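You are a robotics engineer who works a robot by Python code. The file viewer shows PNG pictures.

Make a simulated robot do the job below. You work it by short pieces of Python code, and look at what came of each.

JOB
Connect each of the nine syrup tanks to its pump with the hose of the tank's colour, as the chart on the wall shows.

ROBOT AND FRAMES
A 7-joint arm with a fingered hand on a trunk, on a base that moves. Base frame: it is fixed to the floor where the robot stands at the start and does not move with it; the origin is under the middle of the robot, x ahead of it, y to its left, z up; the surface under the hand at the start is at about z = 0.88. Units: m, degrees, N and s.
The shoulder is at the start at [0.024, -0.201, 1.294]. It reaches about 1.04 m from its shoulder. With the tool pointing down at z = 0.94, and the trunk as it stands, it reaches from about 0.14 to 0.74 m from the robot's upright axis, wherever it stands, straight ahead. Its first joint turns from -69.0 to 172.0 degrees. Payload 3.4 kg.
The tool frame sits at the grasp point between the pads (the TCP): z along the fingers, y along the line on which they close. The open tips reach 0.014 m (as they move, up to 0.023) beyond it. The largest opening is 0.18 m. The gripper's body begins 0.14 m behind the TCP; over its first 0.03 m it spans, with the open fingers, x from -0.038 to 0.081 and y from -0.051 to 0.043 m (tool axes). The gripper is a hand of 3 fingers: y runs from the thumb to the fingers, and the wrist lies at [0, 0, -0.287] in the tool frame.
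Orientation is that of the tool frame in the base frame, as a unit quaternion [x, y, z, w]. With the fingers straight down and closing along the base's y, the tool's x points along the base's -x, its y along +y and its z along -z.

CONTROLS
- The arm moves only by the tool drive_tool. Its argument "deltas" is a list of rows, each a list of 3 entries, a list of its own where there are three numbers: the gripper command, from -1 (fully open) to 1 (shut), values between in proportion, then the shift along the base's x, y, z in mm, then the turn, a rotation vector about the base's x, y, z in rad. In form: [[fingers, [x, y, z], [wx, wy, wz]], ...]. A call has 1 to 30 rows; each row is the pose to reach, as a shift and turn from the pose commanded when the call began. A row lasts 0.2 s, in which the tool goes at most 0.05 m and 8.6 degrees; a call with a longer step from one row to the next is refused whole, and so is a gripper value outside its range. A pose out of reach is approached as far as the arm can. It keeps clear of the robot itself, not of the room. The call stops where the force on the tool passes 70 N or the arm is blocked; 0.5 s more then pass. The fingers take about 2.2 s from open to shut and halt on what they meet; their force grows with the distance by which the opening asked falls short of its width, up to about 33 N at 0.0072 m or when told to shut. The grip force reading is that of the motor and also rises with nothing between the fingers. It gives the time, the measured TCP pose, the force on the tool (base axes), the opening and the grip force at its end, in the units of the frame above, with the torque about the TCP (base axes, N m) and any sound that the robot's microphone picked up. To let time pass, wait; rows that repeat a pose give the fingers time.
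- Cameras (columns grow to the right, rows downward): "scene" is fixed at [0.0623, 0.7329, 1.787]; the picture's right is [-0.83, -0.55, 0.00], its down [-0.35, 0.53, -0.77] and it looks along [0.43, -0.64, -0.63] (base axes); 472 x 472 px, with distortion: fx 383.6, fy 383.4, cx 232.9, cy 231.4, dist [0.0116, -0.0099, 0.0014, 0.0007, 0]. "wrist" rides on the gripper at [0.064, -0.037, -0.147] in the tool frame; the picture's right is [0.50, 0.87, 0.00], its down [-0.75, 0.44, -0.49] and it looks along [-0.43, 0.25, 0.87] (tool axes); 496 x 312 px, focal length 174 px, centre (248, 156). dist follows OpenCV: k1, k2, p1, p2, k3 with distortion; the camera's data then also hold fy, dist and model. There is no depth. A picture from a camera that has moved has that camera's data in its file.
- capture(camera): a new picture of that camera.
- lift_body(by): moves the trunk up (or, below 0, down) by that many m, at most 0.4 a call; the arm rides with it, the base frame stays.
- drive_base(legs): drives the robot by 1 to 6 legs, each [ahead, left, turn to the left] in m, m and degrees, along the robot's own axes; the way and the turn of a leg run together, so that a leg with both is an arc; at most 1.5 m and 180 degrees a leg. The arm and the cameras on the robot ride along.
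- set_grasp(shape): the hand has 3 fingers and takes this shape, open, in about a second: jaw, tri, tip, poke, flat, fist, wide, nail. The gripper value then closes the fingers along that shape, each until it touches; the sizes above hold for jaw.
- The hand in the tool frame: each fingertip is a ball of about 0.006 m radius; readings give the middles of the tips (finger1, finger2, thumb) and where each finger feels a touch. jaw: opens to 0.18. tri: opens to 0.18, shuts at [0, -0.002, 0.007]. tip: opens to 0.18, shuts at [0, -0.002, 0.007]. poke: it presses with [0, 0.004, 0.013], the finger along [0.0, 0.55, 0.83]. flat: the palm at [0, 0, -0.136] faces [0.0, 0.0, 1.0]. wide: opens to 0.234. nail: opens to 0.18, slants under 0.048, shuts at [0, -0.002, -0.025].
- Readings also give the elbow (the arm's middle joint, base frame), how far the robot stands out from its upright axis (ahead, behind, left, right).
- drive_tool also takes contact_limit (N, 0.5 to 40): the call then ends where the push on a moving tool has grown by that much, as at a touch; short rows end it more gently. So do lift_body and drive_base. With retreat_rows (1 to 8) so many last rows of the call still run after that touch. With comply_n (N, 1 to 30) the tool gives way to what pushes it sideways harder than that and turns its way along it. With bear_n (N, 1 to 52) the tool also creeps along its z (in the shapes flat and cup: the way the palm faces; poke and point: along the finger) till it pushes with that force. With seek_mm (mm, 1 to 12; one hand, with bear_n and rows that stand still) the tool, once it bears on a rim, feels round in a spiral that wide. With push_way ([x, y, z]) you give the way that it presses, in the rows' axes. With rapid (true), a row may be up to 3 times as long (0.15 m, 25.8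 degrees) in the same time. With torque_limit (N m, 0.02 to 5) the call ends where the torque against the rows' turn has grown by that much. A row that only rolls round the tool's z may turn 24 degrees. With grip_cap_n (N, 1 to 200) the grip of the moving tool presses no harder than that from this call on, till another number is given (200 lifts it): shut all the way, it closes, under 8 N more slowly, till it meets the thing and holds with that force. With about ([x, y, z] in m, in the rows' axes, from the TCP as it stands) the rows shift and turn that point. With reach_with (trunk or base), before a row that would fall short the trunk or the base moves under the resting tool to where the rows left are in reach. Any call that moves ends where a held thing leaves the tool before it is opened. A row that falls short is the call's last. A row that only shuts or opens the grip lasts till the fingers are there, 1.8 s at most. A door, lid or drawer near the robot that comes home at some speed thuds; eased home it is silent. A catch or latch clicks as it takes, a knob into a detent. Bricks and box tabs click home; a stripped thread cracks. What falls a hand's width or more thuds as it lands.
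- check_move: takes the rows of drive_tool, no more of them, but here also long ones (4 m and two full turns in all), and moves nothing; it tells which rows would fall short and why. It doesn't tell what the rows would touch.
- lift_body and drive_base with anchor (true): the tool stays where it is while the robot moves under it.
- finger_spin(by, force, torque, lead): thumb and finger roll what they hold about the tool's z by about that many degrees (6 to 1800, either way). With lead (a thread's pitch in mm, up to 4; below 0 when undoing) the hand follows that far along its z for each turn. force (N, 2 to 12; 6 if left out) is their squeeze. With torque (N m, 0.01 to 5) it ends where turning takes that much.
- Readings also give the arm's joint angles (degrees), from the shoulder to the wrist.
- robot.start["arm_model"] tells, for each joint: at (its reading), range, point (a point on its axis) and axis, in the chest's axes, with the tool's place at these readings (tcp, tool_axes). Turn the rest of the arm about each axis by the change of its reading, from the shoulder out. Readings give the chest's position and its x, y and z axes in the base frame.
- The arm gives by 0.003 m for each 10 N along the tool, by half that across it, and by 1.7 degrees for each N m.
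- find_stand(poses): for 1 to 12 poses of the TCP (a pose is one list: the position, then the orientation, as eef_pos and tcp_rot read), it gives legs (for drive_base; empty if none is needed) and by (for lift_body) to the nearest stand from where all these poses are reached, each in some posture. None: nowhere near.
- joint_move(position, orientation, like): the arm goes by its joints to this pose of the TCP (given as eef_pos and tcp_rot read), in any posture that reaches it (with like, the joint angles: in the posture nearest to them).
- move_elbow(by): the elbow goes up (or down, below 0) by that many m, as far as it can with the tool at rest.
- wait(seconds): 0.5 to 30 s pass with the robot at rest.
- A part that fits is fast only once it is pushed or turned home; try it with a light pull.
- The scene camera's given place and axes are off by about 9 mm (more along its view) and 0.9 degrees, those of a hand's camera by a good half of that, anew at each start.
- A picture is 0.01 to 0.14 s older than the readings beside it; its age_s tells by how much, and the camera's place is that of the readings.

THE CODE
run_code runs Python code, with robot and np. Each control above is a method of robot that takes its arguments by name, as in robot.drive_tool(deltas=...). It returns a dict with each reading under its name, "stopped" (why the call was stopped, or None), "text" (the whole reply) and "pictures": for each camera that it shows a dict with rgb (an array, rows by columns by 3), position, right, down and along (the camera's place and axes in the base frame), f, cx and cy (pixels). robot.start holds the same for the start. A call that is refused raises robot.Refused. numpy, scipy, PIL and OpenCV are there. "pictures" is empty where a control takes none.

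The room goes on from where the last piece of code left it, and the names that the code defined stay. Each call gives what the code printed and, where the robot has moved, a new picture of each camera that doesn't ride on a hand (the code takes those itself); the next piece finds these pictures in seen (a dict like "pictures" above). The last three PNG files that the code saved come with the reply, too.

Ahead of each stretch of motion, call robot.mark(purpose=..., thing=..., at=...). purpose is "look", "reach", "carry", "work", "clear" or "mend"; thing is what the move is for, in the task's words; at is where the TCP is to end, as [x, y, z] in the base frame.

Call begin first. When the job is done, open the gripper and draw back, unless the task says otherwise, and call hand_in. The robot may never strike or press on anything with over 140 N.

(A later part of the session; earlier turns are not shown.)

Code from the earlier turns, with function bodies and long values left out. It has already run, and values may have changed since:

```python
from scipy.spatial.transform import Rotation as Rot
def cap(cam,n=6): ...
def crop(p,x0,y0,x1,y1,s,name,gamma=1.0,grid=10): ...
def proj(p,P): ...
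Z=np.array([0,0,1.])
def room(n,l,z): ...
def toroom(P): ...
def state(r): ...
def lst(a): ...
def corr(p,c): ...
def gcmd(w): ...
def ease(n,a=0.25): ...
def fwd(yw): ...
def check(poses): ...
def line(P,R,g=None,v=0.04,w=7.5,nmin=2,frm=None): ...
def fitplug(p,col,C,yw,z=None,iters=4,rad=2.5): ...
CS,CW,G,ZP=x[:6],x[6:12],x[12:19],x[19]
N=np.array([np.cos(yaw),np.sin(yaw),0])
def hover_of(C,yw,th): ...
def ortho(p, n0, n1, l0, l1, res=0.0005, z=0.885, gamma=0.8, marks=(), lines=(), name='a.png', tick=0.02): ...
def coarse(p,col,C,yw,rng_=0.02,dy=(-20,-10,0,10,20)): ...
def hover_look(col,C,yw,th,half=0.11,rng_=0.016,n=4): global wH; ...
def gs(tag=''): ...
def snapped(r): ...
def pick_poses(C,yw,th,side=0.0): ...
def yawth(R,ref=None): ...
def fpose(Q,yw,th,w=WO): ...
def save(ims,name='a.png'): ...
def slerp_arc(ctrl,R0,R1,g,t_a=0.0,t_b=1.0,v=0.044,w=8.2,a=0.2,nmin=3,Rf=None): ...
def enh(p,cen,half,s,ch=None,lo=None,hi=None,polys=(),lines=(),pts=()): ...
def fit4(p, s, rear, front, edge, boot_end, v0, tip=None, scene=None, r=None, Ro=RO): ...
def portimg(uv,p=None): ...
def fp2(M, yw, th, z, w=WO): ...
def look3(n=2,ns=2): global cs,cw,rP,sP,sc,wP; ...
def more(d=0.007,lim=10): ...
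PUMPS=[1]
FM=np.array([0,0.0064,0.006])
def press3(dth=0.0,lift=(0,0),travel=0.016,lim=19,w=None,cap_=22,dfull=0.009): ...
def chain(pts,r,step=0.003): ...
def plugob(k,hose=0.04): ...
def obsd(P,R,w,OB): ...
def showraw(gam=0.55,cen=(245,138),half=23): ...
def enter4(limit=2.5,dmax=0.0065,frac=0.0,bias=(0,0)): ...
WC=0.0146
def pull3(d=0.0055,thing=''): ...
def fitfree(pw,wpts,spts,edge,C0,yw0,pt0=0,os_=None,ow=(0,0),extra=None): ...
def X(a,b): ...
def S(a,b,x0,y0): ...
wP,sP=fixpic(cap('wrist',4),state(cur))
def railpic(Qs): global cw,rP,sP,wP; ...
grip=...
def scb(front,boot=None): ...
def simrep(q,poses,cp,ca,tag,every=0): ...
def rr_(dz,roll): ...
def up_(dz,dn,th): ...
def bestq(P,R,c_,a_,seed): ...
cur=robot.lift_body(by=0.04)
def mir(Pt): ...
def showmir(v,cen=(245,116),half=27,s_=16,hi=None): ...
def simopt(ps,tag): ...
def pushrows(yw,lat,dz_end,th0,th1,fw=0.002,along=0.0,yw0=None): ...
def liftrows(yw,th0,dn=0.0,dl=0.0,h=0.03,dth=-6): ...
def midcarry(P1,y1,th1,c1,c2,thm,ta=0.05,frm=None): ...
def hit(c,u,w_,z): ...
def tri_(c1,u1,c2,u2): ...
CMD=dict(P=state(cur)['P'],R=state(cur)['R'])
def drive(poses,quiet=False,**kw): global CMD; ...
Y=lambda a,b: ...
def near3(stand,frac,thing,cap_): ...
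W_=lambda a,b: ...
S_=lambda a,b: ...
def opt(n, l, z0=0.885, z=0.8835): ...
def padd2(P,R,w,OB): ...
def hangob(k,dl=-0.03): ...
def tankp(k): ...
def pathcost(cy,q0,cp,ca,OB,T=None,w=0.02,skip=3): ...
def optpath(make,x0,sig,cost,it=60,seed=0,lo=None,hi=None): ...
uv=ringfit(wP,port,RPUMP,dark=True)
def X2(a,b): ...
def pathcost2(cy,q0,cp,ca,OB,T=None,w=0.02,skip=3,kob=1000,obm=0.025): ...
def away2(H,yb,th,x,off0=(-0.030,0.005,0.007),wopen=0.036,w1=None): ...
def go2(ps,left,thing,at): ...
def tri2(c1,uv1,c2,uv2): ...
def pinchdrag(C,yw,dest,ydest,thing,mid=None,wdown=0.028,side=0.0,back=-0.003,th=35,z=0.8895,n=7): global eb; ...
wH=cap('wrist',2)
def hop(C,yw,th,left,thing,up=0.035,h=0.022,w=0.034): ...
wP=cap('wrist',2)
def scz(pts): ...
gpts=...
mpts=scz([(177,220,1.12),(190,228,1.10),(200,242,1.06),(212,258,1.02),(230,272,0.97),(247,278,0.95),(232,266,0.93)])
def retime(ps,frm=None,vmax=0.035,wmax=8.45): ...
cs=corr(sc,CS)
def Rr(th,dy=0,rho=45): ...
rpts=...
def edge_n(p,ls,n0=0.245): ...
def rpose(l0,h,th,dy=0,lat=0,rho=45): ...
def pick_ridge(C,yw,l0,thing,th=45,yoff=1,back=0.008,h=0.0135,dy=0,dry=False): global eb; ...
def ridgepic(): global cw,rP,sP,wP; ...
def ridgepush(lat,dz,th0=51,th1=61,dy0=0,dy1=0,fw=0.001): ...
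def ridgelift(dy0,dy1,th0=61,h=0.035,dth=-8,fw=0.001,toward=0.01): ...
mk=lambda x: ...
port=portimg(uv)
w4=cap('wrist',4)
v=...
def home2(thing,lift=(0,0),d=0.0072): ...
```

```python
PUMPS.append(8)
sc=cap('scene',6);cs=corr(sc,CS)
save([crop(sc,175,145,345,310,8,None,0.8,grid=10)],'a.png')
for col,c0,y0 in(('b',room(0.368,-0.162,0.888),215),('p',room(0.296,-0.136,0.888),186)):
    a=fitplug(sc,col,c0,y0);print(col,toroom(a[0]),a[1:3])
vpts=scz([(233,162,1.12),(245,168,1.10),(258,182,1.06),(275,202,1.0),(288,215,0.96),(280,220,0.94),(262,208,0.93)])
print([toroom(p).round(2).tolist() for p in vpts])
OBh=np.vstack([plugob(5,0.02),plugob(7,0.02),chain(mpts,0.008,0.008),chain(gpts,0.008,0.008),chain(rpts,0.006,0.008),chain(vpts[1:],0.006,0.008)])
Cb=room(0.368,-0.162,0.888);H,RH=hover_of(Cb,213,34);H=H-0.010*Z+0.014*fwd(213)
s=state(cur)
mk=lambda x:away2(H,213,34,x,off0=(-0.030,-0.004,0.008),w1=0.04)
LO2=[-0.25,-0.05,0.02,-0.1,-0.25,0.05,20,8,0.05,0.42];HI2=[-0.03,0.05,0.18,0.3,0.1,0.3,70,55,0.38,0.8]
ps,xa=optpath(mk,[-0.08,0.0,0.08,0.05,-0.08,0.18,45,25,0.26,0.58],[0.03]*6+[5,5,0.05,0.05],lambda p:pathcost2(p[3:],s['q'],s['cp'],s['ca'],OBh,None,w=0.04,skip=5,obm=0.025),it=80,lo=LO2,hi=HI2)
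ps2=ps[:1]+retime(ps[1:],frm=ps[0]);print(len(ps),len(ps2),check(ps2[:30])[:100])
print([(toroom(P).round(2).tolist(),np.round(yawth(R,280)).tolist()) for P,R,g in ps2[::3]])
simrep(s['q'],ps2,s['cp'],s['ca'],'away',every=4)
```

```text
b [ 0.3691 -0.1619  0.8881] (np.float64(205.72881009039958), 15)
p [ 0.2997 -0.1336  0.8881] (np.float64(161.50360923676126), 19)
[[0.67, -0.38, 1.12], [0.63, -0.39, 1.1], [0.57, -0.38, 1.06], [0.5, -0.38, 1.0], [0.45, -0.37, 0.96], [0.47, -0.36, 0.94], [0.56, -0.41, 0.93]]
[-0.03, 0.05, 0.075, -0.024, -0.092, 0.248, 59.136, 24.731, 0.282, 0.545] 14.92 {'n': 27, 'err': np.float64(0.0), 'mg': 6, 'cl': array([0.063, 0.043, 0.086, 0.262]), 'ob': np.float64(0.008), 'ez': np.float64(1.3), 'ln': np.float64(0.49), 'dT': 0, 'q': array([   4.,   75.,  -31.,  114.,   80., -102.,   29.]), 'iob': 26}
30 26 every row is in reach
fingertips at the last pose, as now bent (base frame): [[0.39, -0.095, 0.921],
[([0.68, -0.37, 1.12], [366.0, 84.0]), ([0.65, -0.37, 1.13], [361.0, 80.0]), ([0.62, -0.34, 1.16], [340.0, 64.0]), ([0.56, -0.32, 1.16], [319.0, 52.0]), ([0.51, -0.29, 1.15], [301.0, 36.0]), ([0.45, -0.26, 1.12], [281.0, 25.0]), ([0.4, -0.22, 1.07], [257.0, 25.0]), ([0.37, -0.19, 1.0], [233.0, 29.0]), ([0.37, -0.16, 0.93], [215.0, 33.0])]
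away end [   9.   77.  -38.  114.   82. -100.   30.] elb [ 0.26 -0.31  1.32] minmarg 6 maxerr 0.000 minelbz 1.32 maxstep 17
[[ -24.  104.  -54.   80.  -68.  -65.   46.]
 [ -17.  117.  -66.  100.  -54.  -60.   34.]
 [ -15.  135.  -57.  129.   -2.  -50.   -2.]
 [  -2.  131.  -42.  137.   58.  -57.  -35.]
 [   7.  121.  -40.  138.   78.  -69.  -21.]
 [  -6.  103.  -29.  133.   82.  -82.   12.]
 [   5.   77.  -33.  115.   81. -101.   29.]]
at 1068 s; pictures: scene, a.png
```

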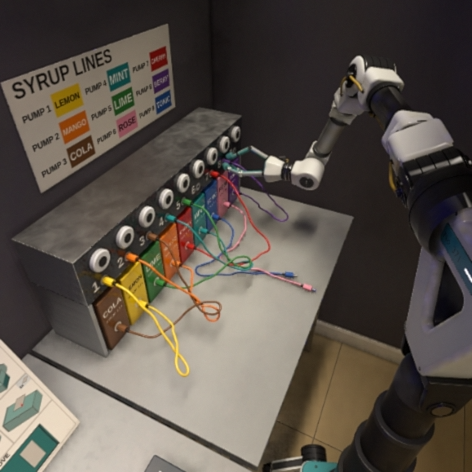

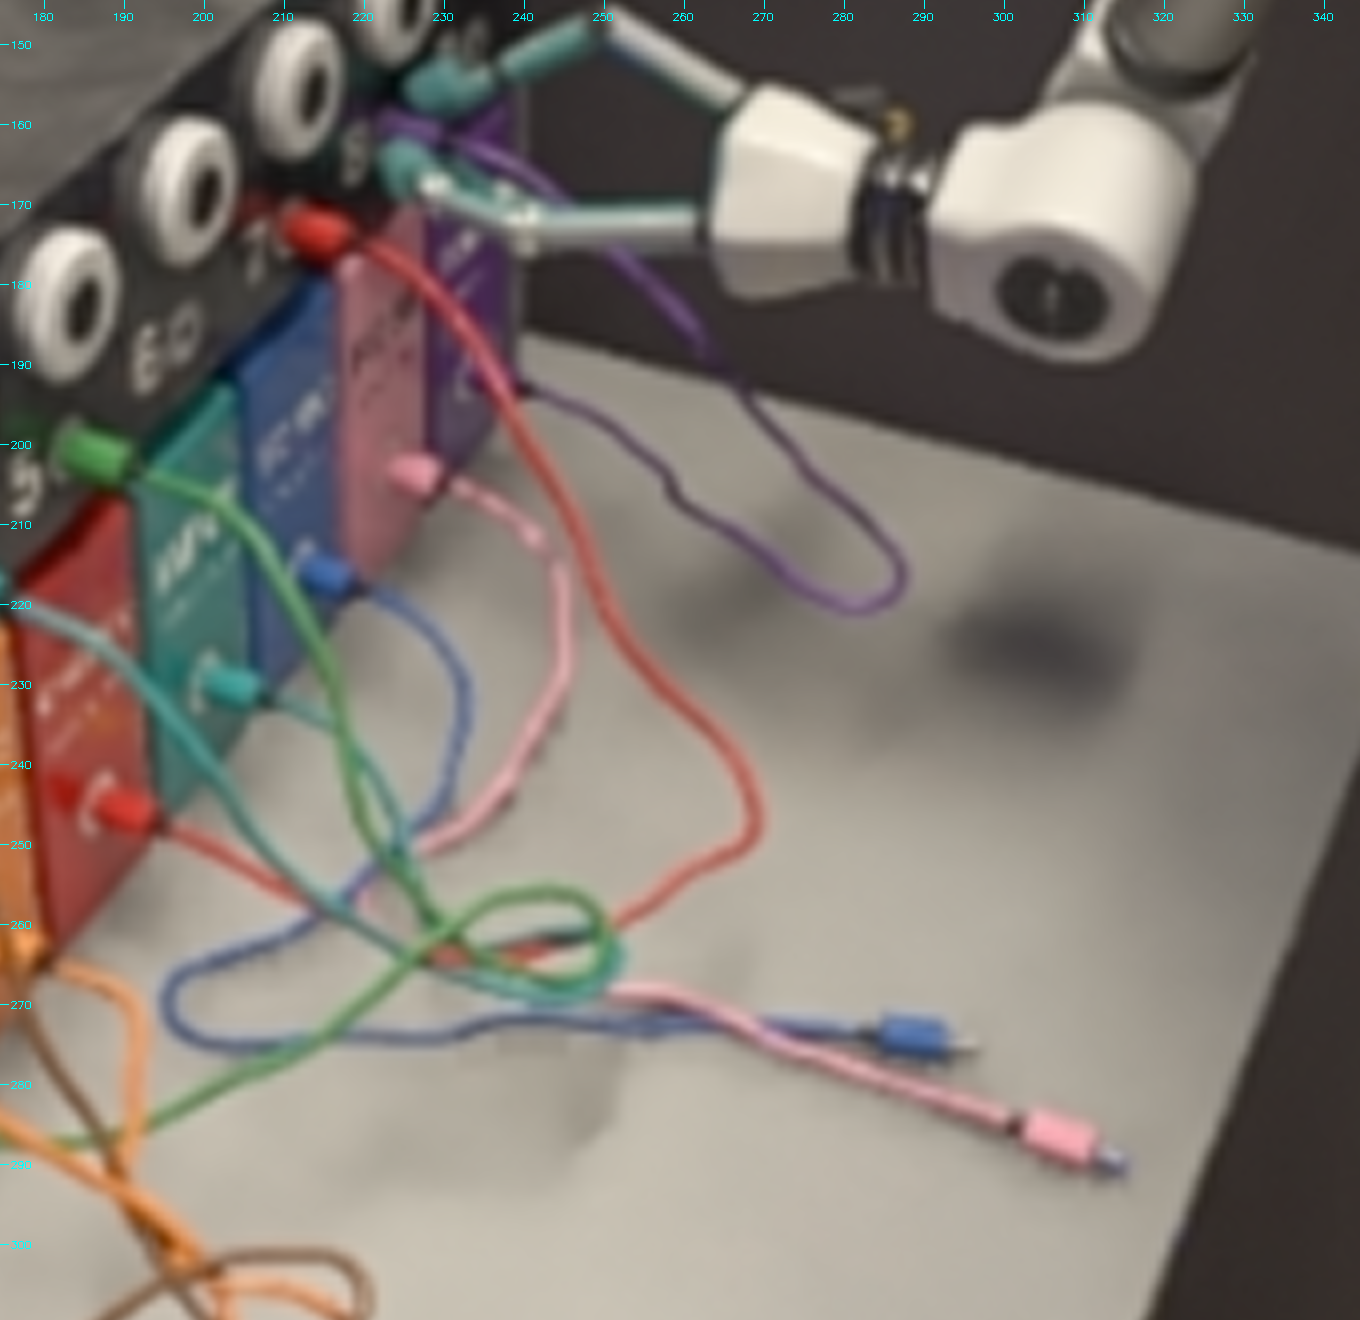

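```python
OBh=np.vstack([plugob(5,0.02),plugob(7,0.02),chain(mpts,0.008,0.008),chain(gpts,0.008,0.008),chain(rpts,0.006,0.008),chain(vpts,0.005,0.006)])
H,RH=hover_of(Cb,212,30);H=H-0.008*Z+0.014*fwd(212)
mk=lambda x:away2(H,212,30,x,off0=(-0.030,-0.004,0.008),w1=0.04)
LO2=[-0.25,-0.05,0.02,-0.1,-0.25,0.05,20,8,0.05,0.42];HI2=[-0.03,0.0,0.18,0.3,0.1,0.3,70,55,0.38,0.8]
ps,xa=optpath(mk,[-0.05,0.0,0.09,0.0,-0.08,0.22,52,25,0.26,0.55],[0.02]*6+[5,5,0.04,0.04],lambda p:pathcost2(p[3:],s['q'],s['cp'],s['ca'],OBh,None,w=0.04,skip=3,obm=0.016),it=70,lo=LO2,hi=HI2)
ps2=ps[:1]+retime(ps[1:],frm=ps[0]);t=check(ps2[:30]);print(len(ps),len(ps2),t[:100])
print([(toroom(P).round(2).tolist(),np.round(yawth(R,280)).tolist()) for P,R,g in ps2[::3]]);print([round(obsd(P,R,0.036,OBh)*1e3) for P,R,g in ps2])
simrep(s['q'],ps2,s['cp'],s['ca'],'away',every=4)
```

```text
[-0.035, -0.023, 0.15, 0.002, -0.036, 0.162, 62.187, 39.834, 0.294, 0.564] 6.06 {'n': 25, 'err': np.float64(0.0), 'mg': 7, 'cl': array([0.047, 0.027, 0.076, 0.212]), 'ob': np.float64(0.013), 'ez': np.float64(1.48), 'ln': np.float64(0.5), 'dT': 0, 'q': array([-57., 113.,   6., 117.,  99., -62.,  31.]), 'iob': 24}
28 25 every row is in reach
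fingertips at the last pose, as now bent (base frame): [[0.39, -0.095, 0.923],
[([0.68, -0.37, 1.12], [366.0, 84.0]), ([0.65, -0.37, 1.14], [360.0, 80.0]), ([0.62, -0.36, 1.17], [339.0, 65.0]), ([0.57, -0.34, 1.18], [317.0, 56.0]), ([0.51, -0.29, 1.15], [295.0, 47.0]), ([0.45, -0.24, 1.1], [273.0, 38.0]), ([0.4, -0.2, 1.03], [249.0, 33.0]), ([0.38, -0.17, 0.96], [224.0, 30.0]), ([0.37, -0.16, 0.93], [212.0, 30.0])]
[-3, -1, 1, -6, 13, 30, 46, 61, 70, 72, 72, 76, 81, 84, 86, 85, 83, 76, 66, 54, 40, 28, 21, 16, 14]
away end [-56. 114.   6. 117. 100. -61.  30.] elb [ 0.35 -0.25  1.48] minmarg 7 maxerr 0.000 minelbz 1.47 maxstep 18
[[-24. 104. -54.  80. -68. -65.  46.]
 [-17. 119. -67.  99. -55. -60.  38.]
 [-14. 136. -59. 127.  -2. -50.  -0.]
 [-12. 126. -33. 137.  54. -74. -23.]
 [-22. 115. -15. 134.  77. -83.  -3.]
 [-43. 109.   1. 126.  89. -76.  21.]
 [-56. 114.   6. 117. 100. -61.  30.]]
at 1068 s; pictures: scene
```

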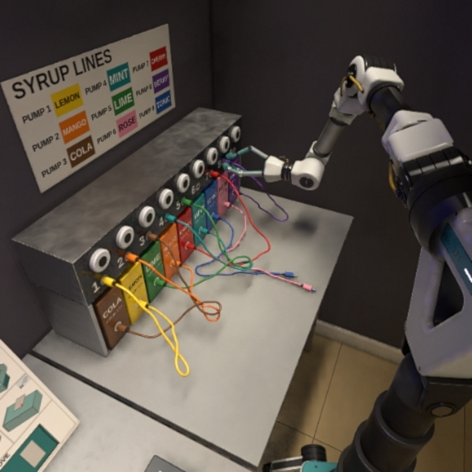

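```python
robot.mark(purpose='clear',thing='violet plug in pump 8',at=lst(ps2[3][0]));r=drive(ps2[:1],quiet=True)
robot.mark(purpose='reach',thing='free plug of the blue hose',at=lst(Cb));r=drive(ps2[1:])
a=hover_look('b',Cb,212,31)
b=fitplug(wH,'p',*coarse(wH,'p',room(0.297,-0.136,0.888),186,0.012));print(toroom(b[0]),b[1:3])
save([b[3],crop(wH,0,0,496,312,2.6,None,0.8,grid=0)],'b.png')
```

```text
t=1074.5 room [ 0.3717 -0.1591  0.9313] err [0.2 1.4 0.7] F [-0.3  0.9 -0.3] w 0.0409 gf 0.1 q [-56 113   7 118  99 -63  31] elb [ 0.35 -0.25  1.48]  
(array([ 0.3878, -0.1065,  0.8881]), np.float64(204.53113787503804), 44) [ 0.3671 -0.1643  0.8881]
[ 0.2976 -0.1364  0.8881] (np.float64(187.31805665456395), 52)
at 1075 s; pictures: scene, a.png, b.png
```

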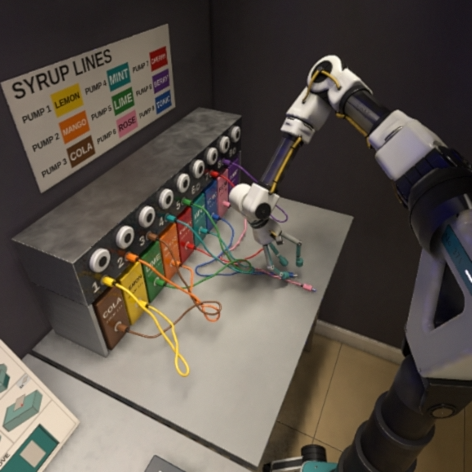

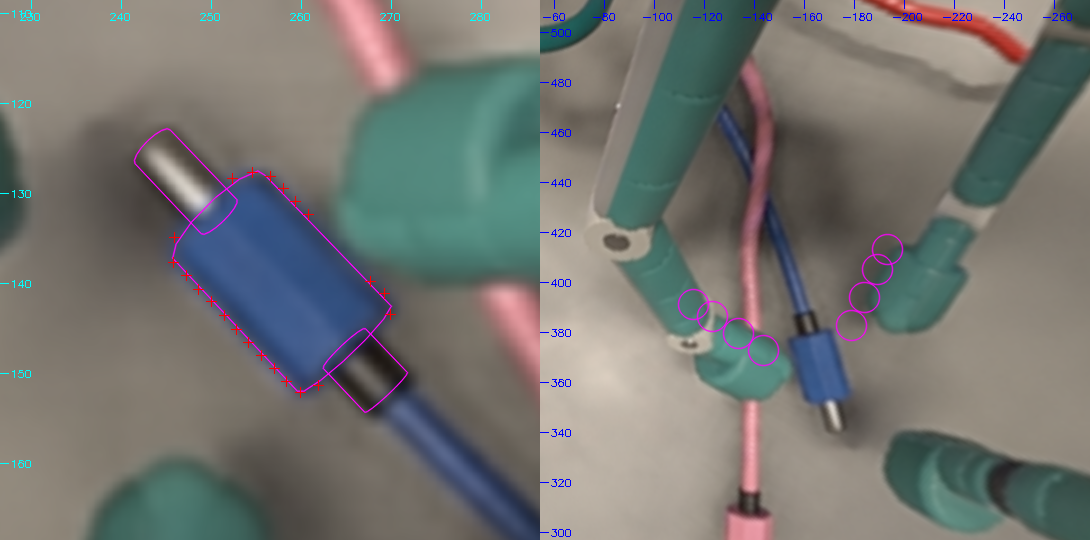

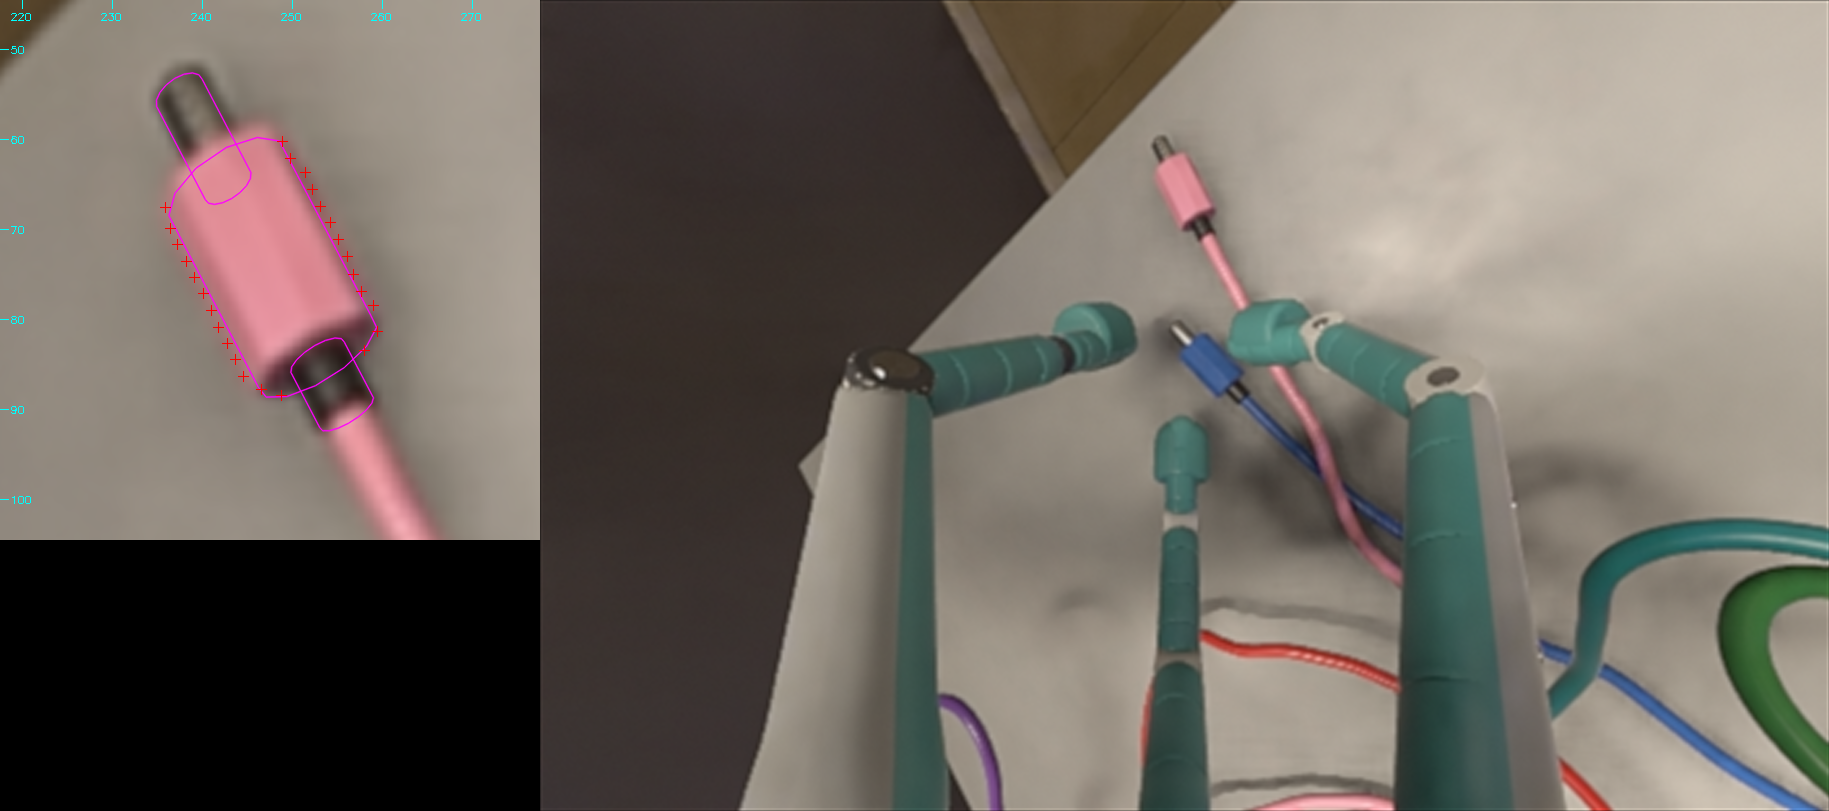

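```python
Cb,yb=a[0],a[1];Cp,yp=b[0],b[1]
s=state(cur);dest=room(0.312,-0.262,0.888)
seq=[fp2(Cb,yb,33,0.8895,0.02)[:2],fp2(dest,195,33,0.8895,0.02)[:2],hover_of(Cp,yp,45),pick_poses(Cp,yp,45),fpose(dest+0.017*Z,205,51),fpose(dest+0.008*Z,205,61)]
path=[];prev=dict(P=CMD['P'],R=CMD['R'])
for P,R in seq: path+=line(P,R,g=grip,v=0.02,w=4,frm=prev);prev=dict(P=P,R=R)
simrep(s['q'],path,s['cp'],s['ca'],'next',every=4)
sc=cap('scene',3);cs=corr(sc,CS);cwH=corr(wH,CW)
for uw,us in (((255,243),(268,247)),((262,250),(262,252)),((330,264),(250,259)),((455,243),(250,262)),((410,220),(251,266)),((156,270),(286,217))): print(uw,us,tri2(cwH,uw,cs,us))
```

```text
next end [  38.   72.  -81.   85.   96. -107.   18.] elb [ 0.3  -0.27  1.31] minmarg 0 maxerr 0.000 minelbz 1.31 maxstep 11
[[ -59.  115.    7.  115.  102.  -60.   30.]
 [ -63.  117.    5.  110.  109.  -56.   28.]
 [ -39.   99.  -13.  109.   99.  -66.   27.]
 [ -25.   95.  -24.  109.   99.  -71.   28.]
 [ -10.   81.  -23.  109.   98.  -94.   39.]
 [   6.   78.  -37.  108.  100.  -97.   44.]
 [  12.   77.  -47.  104.   98.  -94.   40.]
 [  19.   79.  -57.  100.   95.  -99.   27.]
 [  27.   79.  -67.   96.   93. -101.   20.]]
(255, 243) (268, 247) (array([ 0.457, -0.193,  0.948]), np.float64(1.2))
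(262, 250) (262, 252) (array([ 0.49 , -0.225,  0.894]), np.float64(12.6))
(330, 264) (250, 259) (array([ 0.5  , -0.142,  0.925]), np.float64(7.5))
(455, 243) (250, 262) (array([ 0.465, -0.067,  0.982]), np.float64(9.2))
(410, 220) (251, 266) (array([ 0.464, -0.075,  0.959]), np.float64(8.6))
(156, 270) (286, 217) (array([ 0.455, -0.362,  0.956]), np.float64(0.2))
at 1075 s; pictures: none, as the robot has not moved
```

```python
ok=pinchdrag(Cb,yb,room(0.298,-0.265,0.888),199,'free plug of the blue hose',mid=room(0.335,-0.205,0.888),wdown=0.026,side=-0.001,th=33,n=9)
wH=cap('wrist',2);q=toroom(CMD['P'])
save([enh(wH,(245,138),40,11),ortho(wH,0.24,0.50,-0.36,-0.08,res=0.0003,z=0.886,name=None,tick=0.02)],'a.png')
```

```text
t=1076.7 room [ 0.3611 -0.1677  0.8992] err [-0.4 -1.  -0.4] F [-0.2  0.4  0.3] w 0.0177 gf 4.9 q [-66 115  11 111 106 -59  31] elb [ 0.37 -0.24  1.46]  
      touch [[0.009, 0.0055, 0.0067], [-0.008, 0.0059, 0.0075], None] tips [[0.0126, 0.0052, 0.0071], [-0.0121, 0.0054, 0.0072], [-0.0003, -0.0125, 0.0059]]
   pinched F y 5.3 halfx 12.3  T y -12.5  dy 17.8 dz -1.3 gf 4.9 touch [True, True, False]  W [0.8904 0.8902 0.9012]
t=1079.2 room [ 0.2923 -0.2664  0.8998] err [-0.1 -0.4  1.2] F [0.4 0.1 0.3] w 0.0171 gf 4.4 q [-41 108 -22 113 104 -54  24] elb [ 0.31 -0.29  1.48]  
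      touch [[0.0091, 0.0049, 0.0074], [-0.0074, 0.0049, 0.0075], [-0.0003, -0.0051, 0.0061]] tips [[0.0126, 0.0052, 0.0071], [-0.0121, 0.0054, 0.0072], [0.0003, -0.0113, 0.0064]]
   dragged F y 5.3 halfx 12.3  T y -11.3  dy 16.6 dz -0.8 gf 4.4 touch [True, True, True]  W [0.8911 0.8908 0.9007]
at 1079 s; pictures: scene, a.png
```

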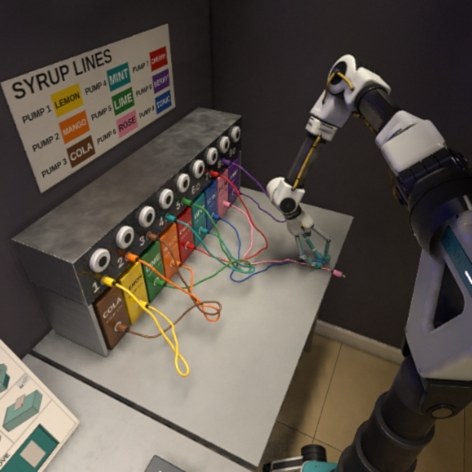

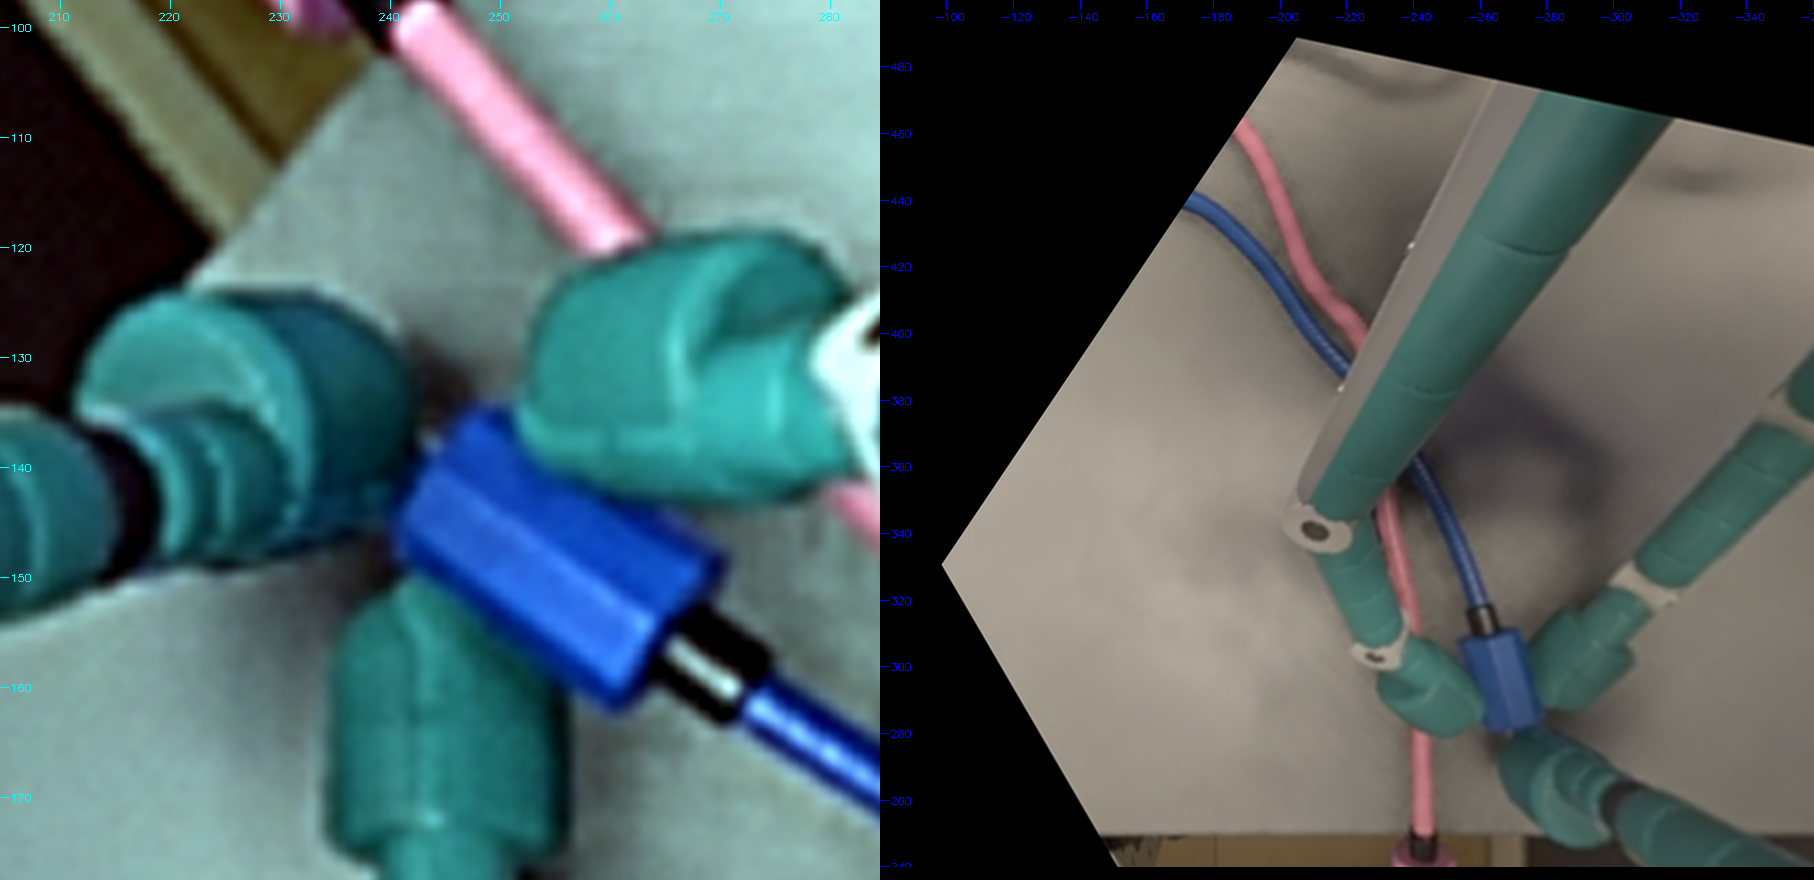

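```python
P0,R0=CMD['P'].copy(),CMD['R']
Cp=room(0.231,-0.242,0.882)
H,R1,g=fp2(Cp+0.004*N,191,32,0.915,0.036)
ps=[(P0+0.002*Z,R0,gcmd(0.024))]+slerp_arc([P0+0.002*Z,P0+0.035*Z,H+0.012*Z+0.01*N,H],R0,R1,lambda t:gcmd(0.024+0.012*min(1,2*t)),0.3,0.9,v=0.02,w=5,a=0.2,nmin=7)
t=check(ps);print(t[:100])
if 'every row' in t:
    robot.mark(purpose='clear',thing='blue plug',at=lst(ps[2][0]));drive(ps[:1],quiet=True)
    robot.mark(purpose='mend',thing='pink plug overhanging the table edge',at=lst(H));r=drive(ps[1:])
wH=cap('wrist',3);sc=cap('scene',4);cs=corr(sc,CS);cwH=corr(wH,CW)
save([enh(wH,(255,138),36,12),enh(sc,proj(cs,Cp)[0],14,31)],'a.png');print(proj(cs,Cp)[0]-14)
save([ortho(wH,0.19,0.42,-0.34,-0.12,res=0.0003,z=0.8835,name=None,tick=0.02),crop(sc,215,225,360,300,7,None,0.8,grid=10)],'b.png')
```

```text
every row is in reach
fingertips at the last pose, as now bent (base frame): [[0.261, -0.192, 0.919]
t=1081.9 room [ 0.228  -0.2424  0.9274] err [-0.4 -0.1 -0. ] F [ 0.5 -0.7 -0.9] w 0.0353 gf 0.1 q [-34 116 -38 124 107 -39  30] elb [ 0.31 -0.27  1.54]  
[322.689  259.0143]
at 1082 s; pictures: scene, a.png, b.png
```

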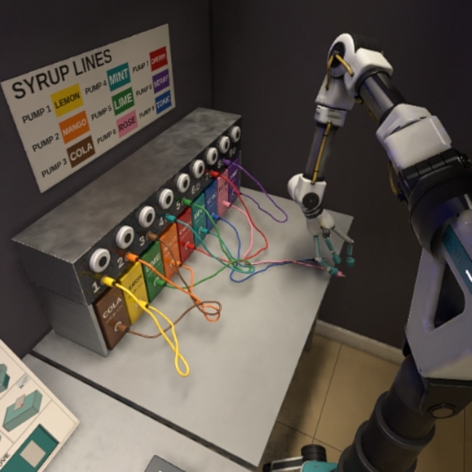

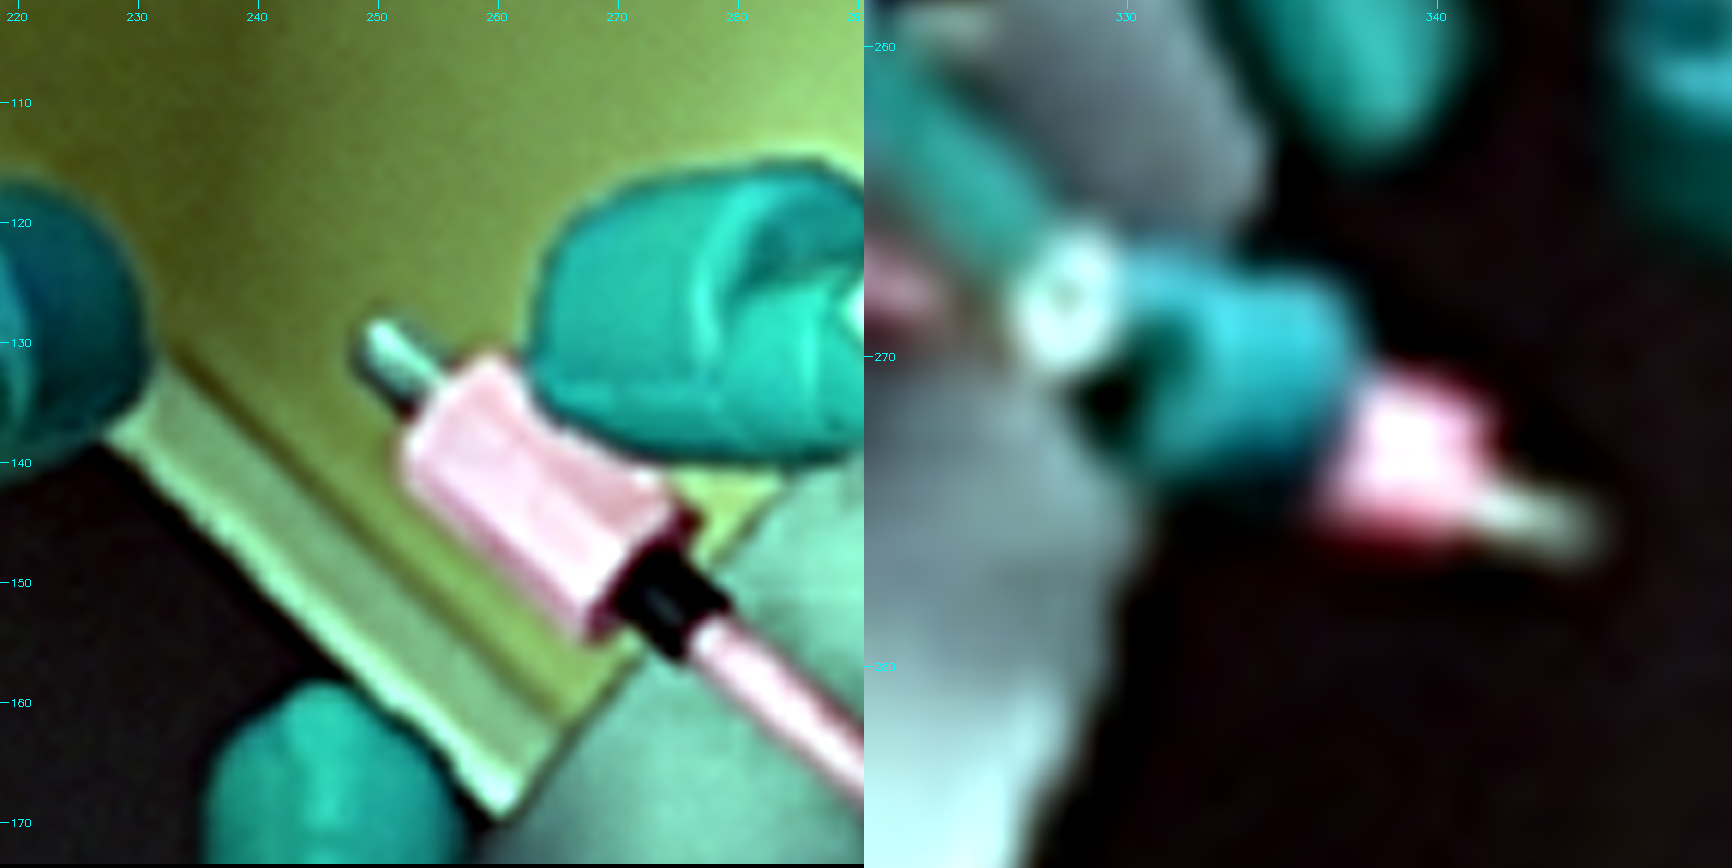

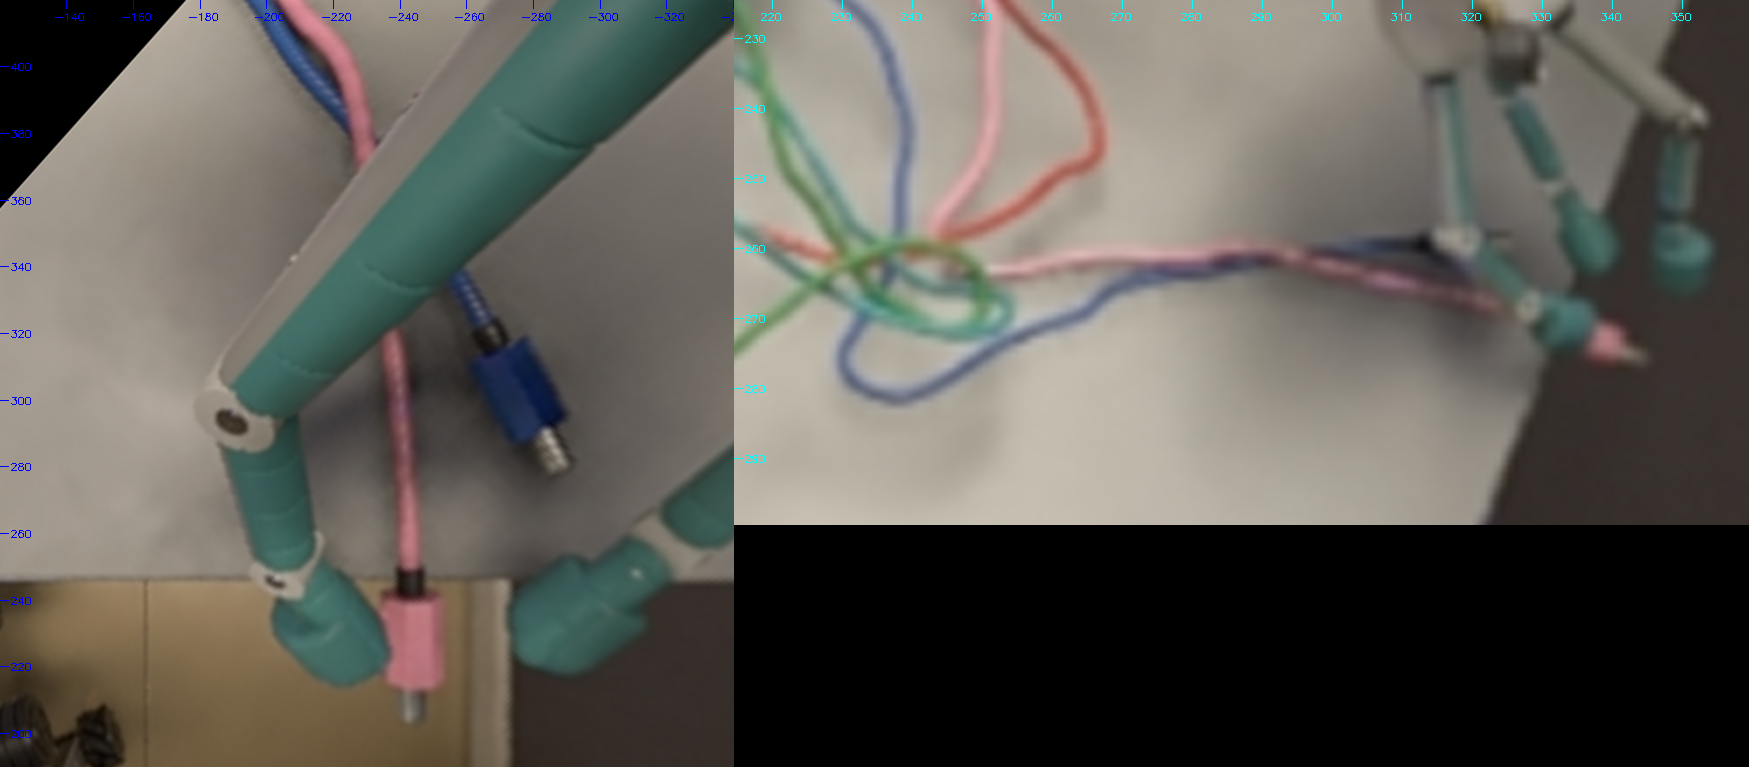

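```python
def W12(a,b): return (219+a/12-0.5,102+b/12-0.5)
def S31(a,b): return (322+(a-864)/31-0.5,259+b/31-0.5)
Cp,dp=fitfree(wH,{0.0259:W12(378,335),-0.0204:W12(705,632)},{0.0259:S31(1595,535),0.0124:S31(1478,490)},[W12(402,470),W12(480,555),W12(570,630),W12(490,352),W12(698,510)],room(0.229,-0.242,0.882),190,-5,os_=np.zeros(2),extra=lambda C,d:[((C-0.0164*d)[2]-0.8843)/0.0005])
b=fitplug(wH,'b',*coarse(wH,'b',room(0.303,-0.272,0.888),215,0.012));print(toroom(b[0]),b[1:3])
```

```text
C [ 0.2291 -0.2433  0.8829] yaw 190.7 pitch -5.1 d [-0.995 -0.034 -0.089] sd [0.4 0.4 0.7 1.5 2.3] 
res [-0.5  0.2 -1.  -0.3  0.3 -0.4 -0.3 -0.4  0.5  1.2  0.1  0.8  0.4  0.1] 
tip [ 0.2033 -0.2442  0.8806]
[ 0.303  -0.2725  0.8881] (np.float64(216.89046421489797), 18)
at 1082 s; pictures: a.png
```

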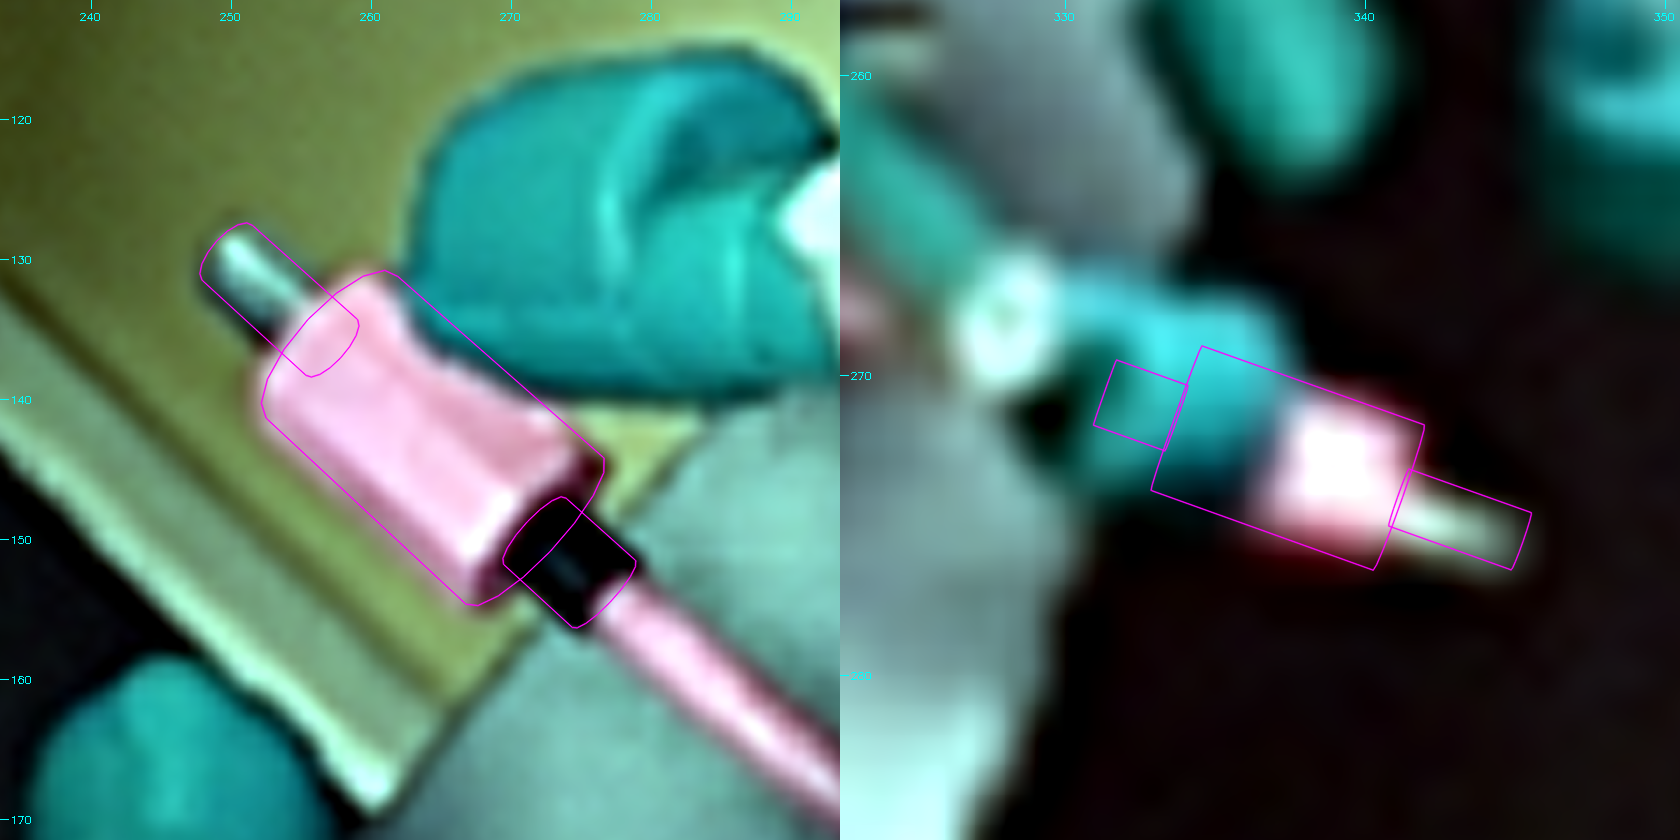

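```python
Cb,yb=b[0],b[1];Qs=Cb-0.010*fwd(yb)
e_=state(cur)['P']-CMD['P'];e_[2]=0;eb=0.6*e_
M=Cp-0.0068*dp-eb;yw=191;th=40
P1,R1,g1=fp2(M,yw,th,0.8835,0.029);P0=CMD['P'].copy();rv=Rot.from_matrix(R1@CMD['R'].T).as_rotvec();D=P1-P0
app=[(P0+D*np.array([min(1,t*1.4),min(1,t*1.4),t**1.1]),Rot.from_rotvec(rv*min(1,t*1.4)).as_matrix()@CMD['R'],gcmd(0.029)) for t in ease(6)]
P2,R2,_=fp2(M,yw,th,0.8808,0.019);gg=gcmd(0.016)
clo=[(P2,R2,gcmd(0.024)),(P2,R2,gg),(P2,R2,gg),(P2,R2,gg)]
P3,R3=fpose(np.r_[(Qs-eb)[:2],0.9065],yb-2,51,WC)
hp=slerp_arc([P2,P2+0.05*Z,P3+0.03*Z+0.012*fwd(yb),P3],R2,R3,gg,0.2,0.85,v=0.02,w=6,a=0.2,nmin=9)
t=check(app+clo+hp);print(len(hp),t[:100]);print([toroom(P+R@FM).round(3).tolist() for P,R,g in hp])
if 'every row' in t:
    robot.mark(purpose='reach',thing='free plug of the pink hose',at=lst(P2))
    r=drive(app+clo,grip_cap_n=7.5);gs('closed');railpic(Qs)
```

```text
9 every row is in reach
fingertips at the last pose, as now bent (base frame): [[0.34, -0.198, 0.902],
[[0.236, -0.243, 0.888], [0.24, -0.245, 0.902], [0.249, -0.249, 0.915], [0.263, -0.254, 0.923], [0.278, -0.26, 0.926], [0.292, -0.265, 0.925], [0.304, -0.268, 0.919], [0.311, -0.268, 0.911], [0.312, -0.268, 0.908]]
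t=1085.3 room [ 0.2345 -0.2443  0.8913] err [ 0.  -1.3 -0. ] F [ 0.4 -0.9 -0.5] w 0.0198 gf 7.7 q [-42 102 -20 113 105 -60  29] elb [ 0.28 -0.31  1.45]  
      touch [[0.0083, 0.0044, 0.0064], [-0.0085, 0.0047, 0.0063], [0.0, -0.0067, 0.0081]] tips [[0.0129, 0.0046, 0.0058], [-0.0123, 0.0053, 0.006], [-0.0005, -0.0106, 0.0051]]
   closed F y 4.9 halfx 12.6  T y -10.6  dy 15.5 dz -0.8 gf 7.7 touch [True, True, True]  W [0.8839 0.8833 0.8943]
finger mid [ 0.2344 -0.244   0.8836]
at 1086 s; pictures: scene, a.png
```

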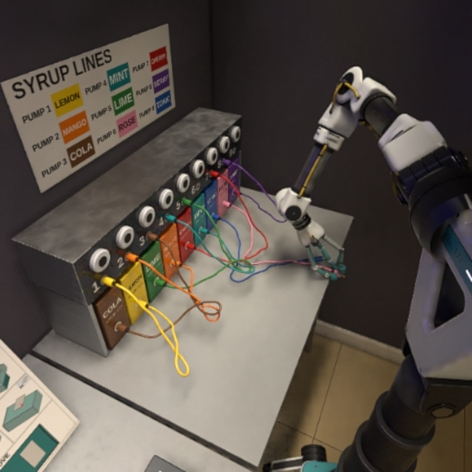

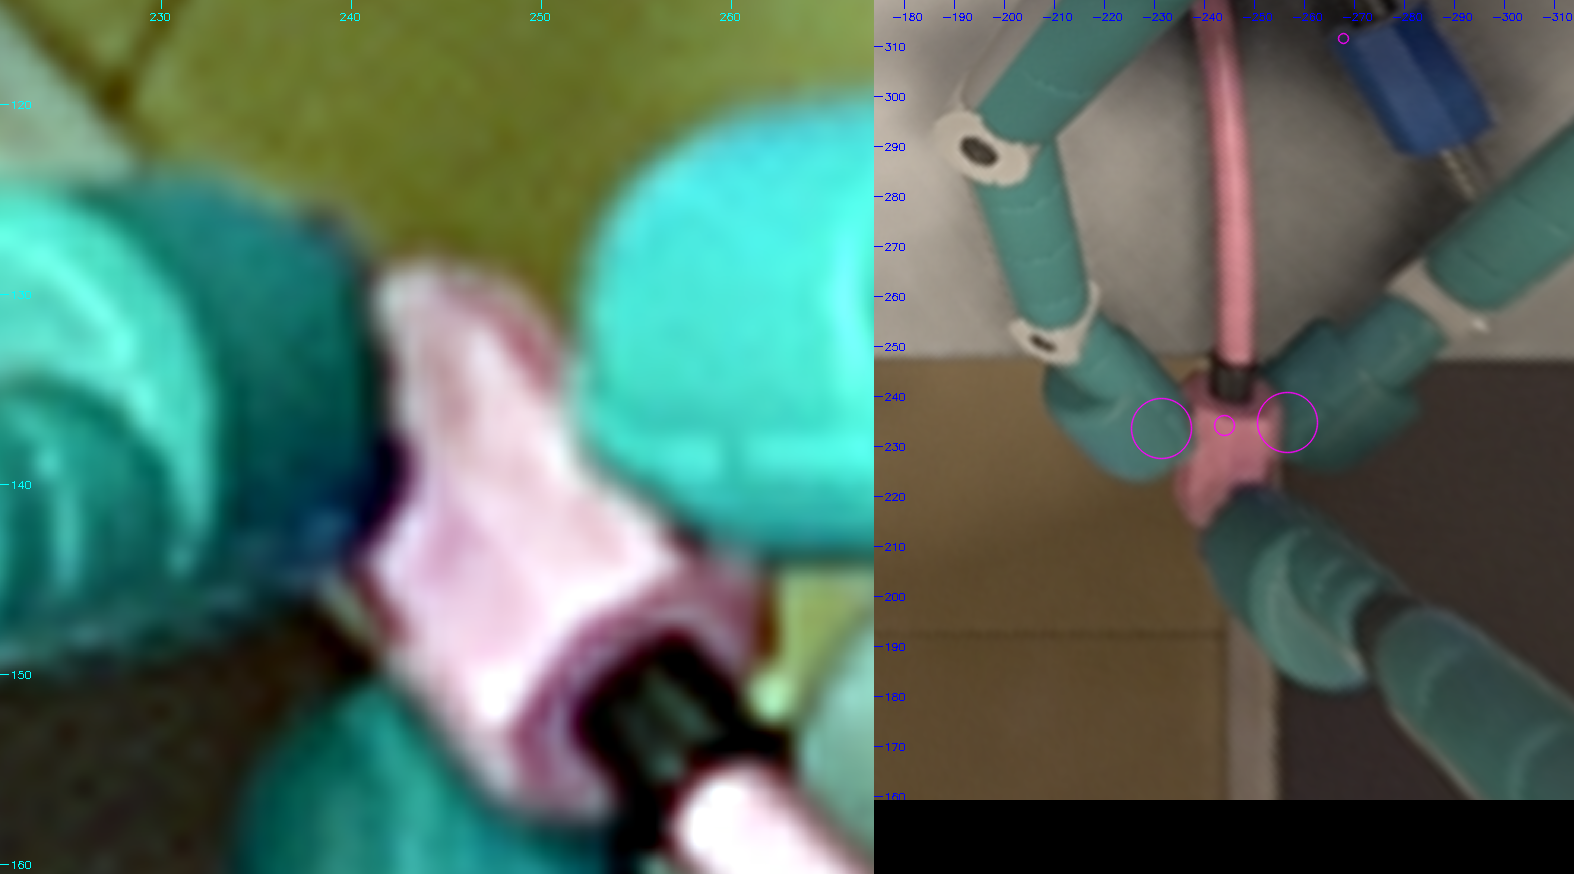

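```python
import inspect
import time
robot.mark(purpose='carry',thing='pink hose plug, rested on the blue plug to deepen the grip',at=lst(hp[-1][0]))
r=drive(hp+[hp[-1]]);gs('rested');railpic(Qs)
```

```text
t=1090.5 room [ 0.3135 -0.267   0.9159] err [ 0.5  0.2 -0.4] F [ 0.4  0.2 -0.5] w 0.019 gf 7.2 q [  31   80  -74  103   87 -100   19] elb [ 0.27 -0.3   1.35]  
      touch [[0.0089, 0.0045, 0.0065], [-0.0074, 0.0049, 0.007], [0.0002, -0.0073, 0.0084]] tips [[0.0129, 0.0046, 0.0058], [-0.0118, 0.0057, 0.0068], [-0.0005, -0.0106, 0.0051]]
   rested F y 5.2 halfx 12.3  T y -10.6  dy 15.8 dz -1.2 gf 7.2 touch [True, True, True]  W [0.9087 0.9071 0.921 ]
finger mid [ 0.3117 -0.2672  0.9079]
at 1091 s; pictures: scene, a.png
```

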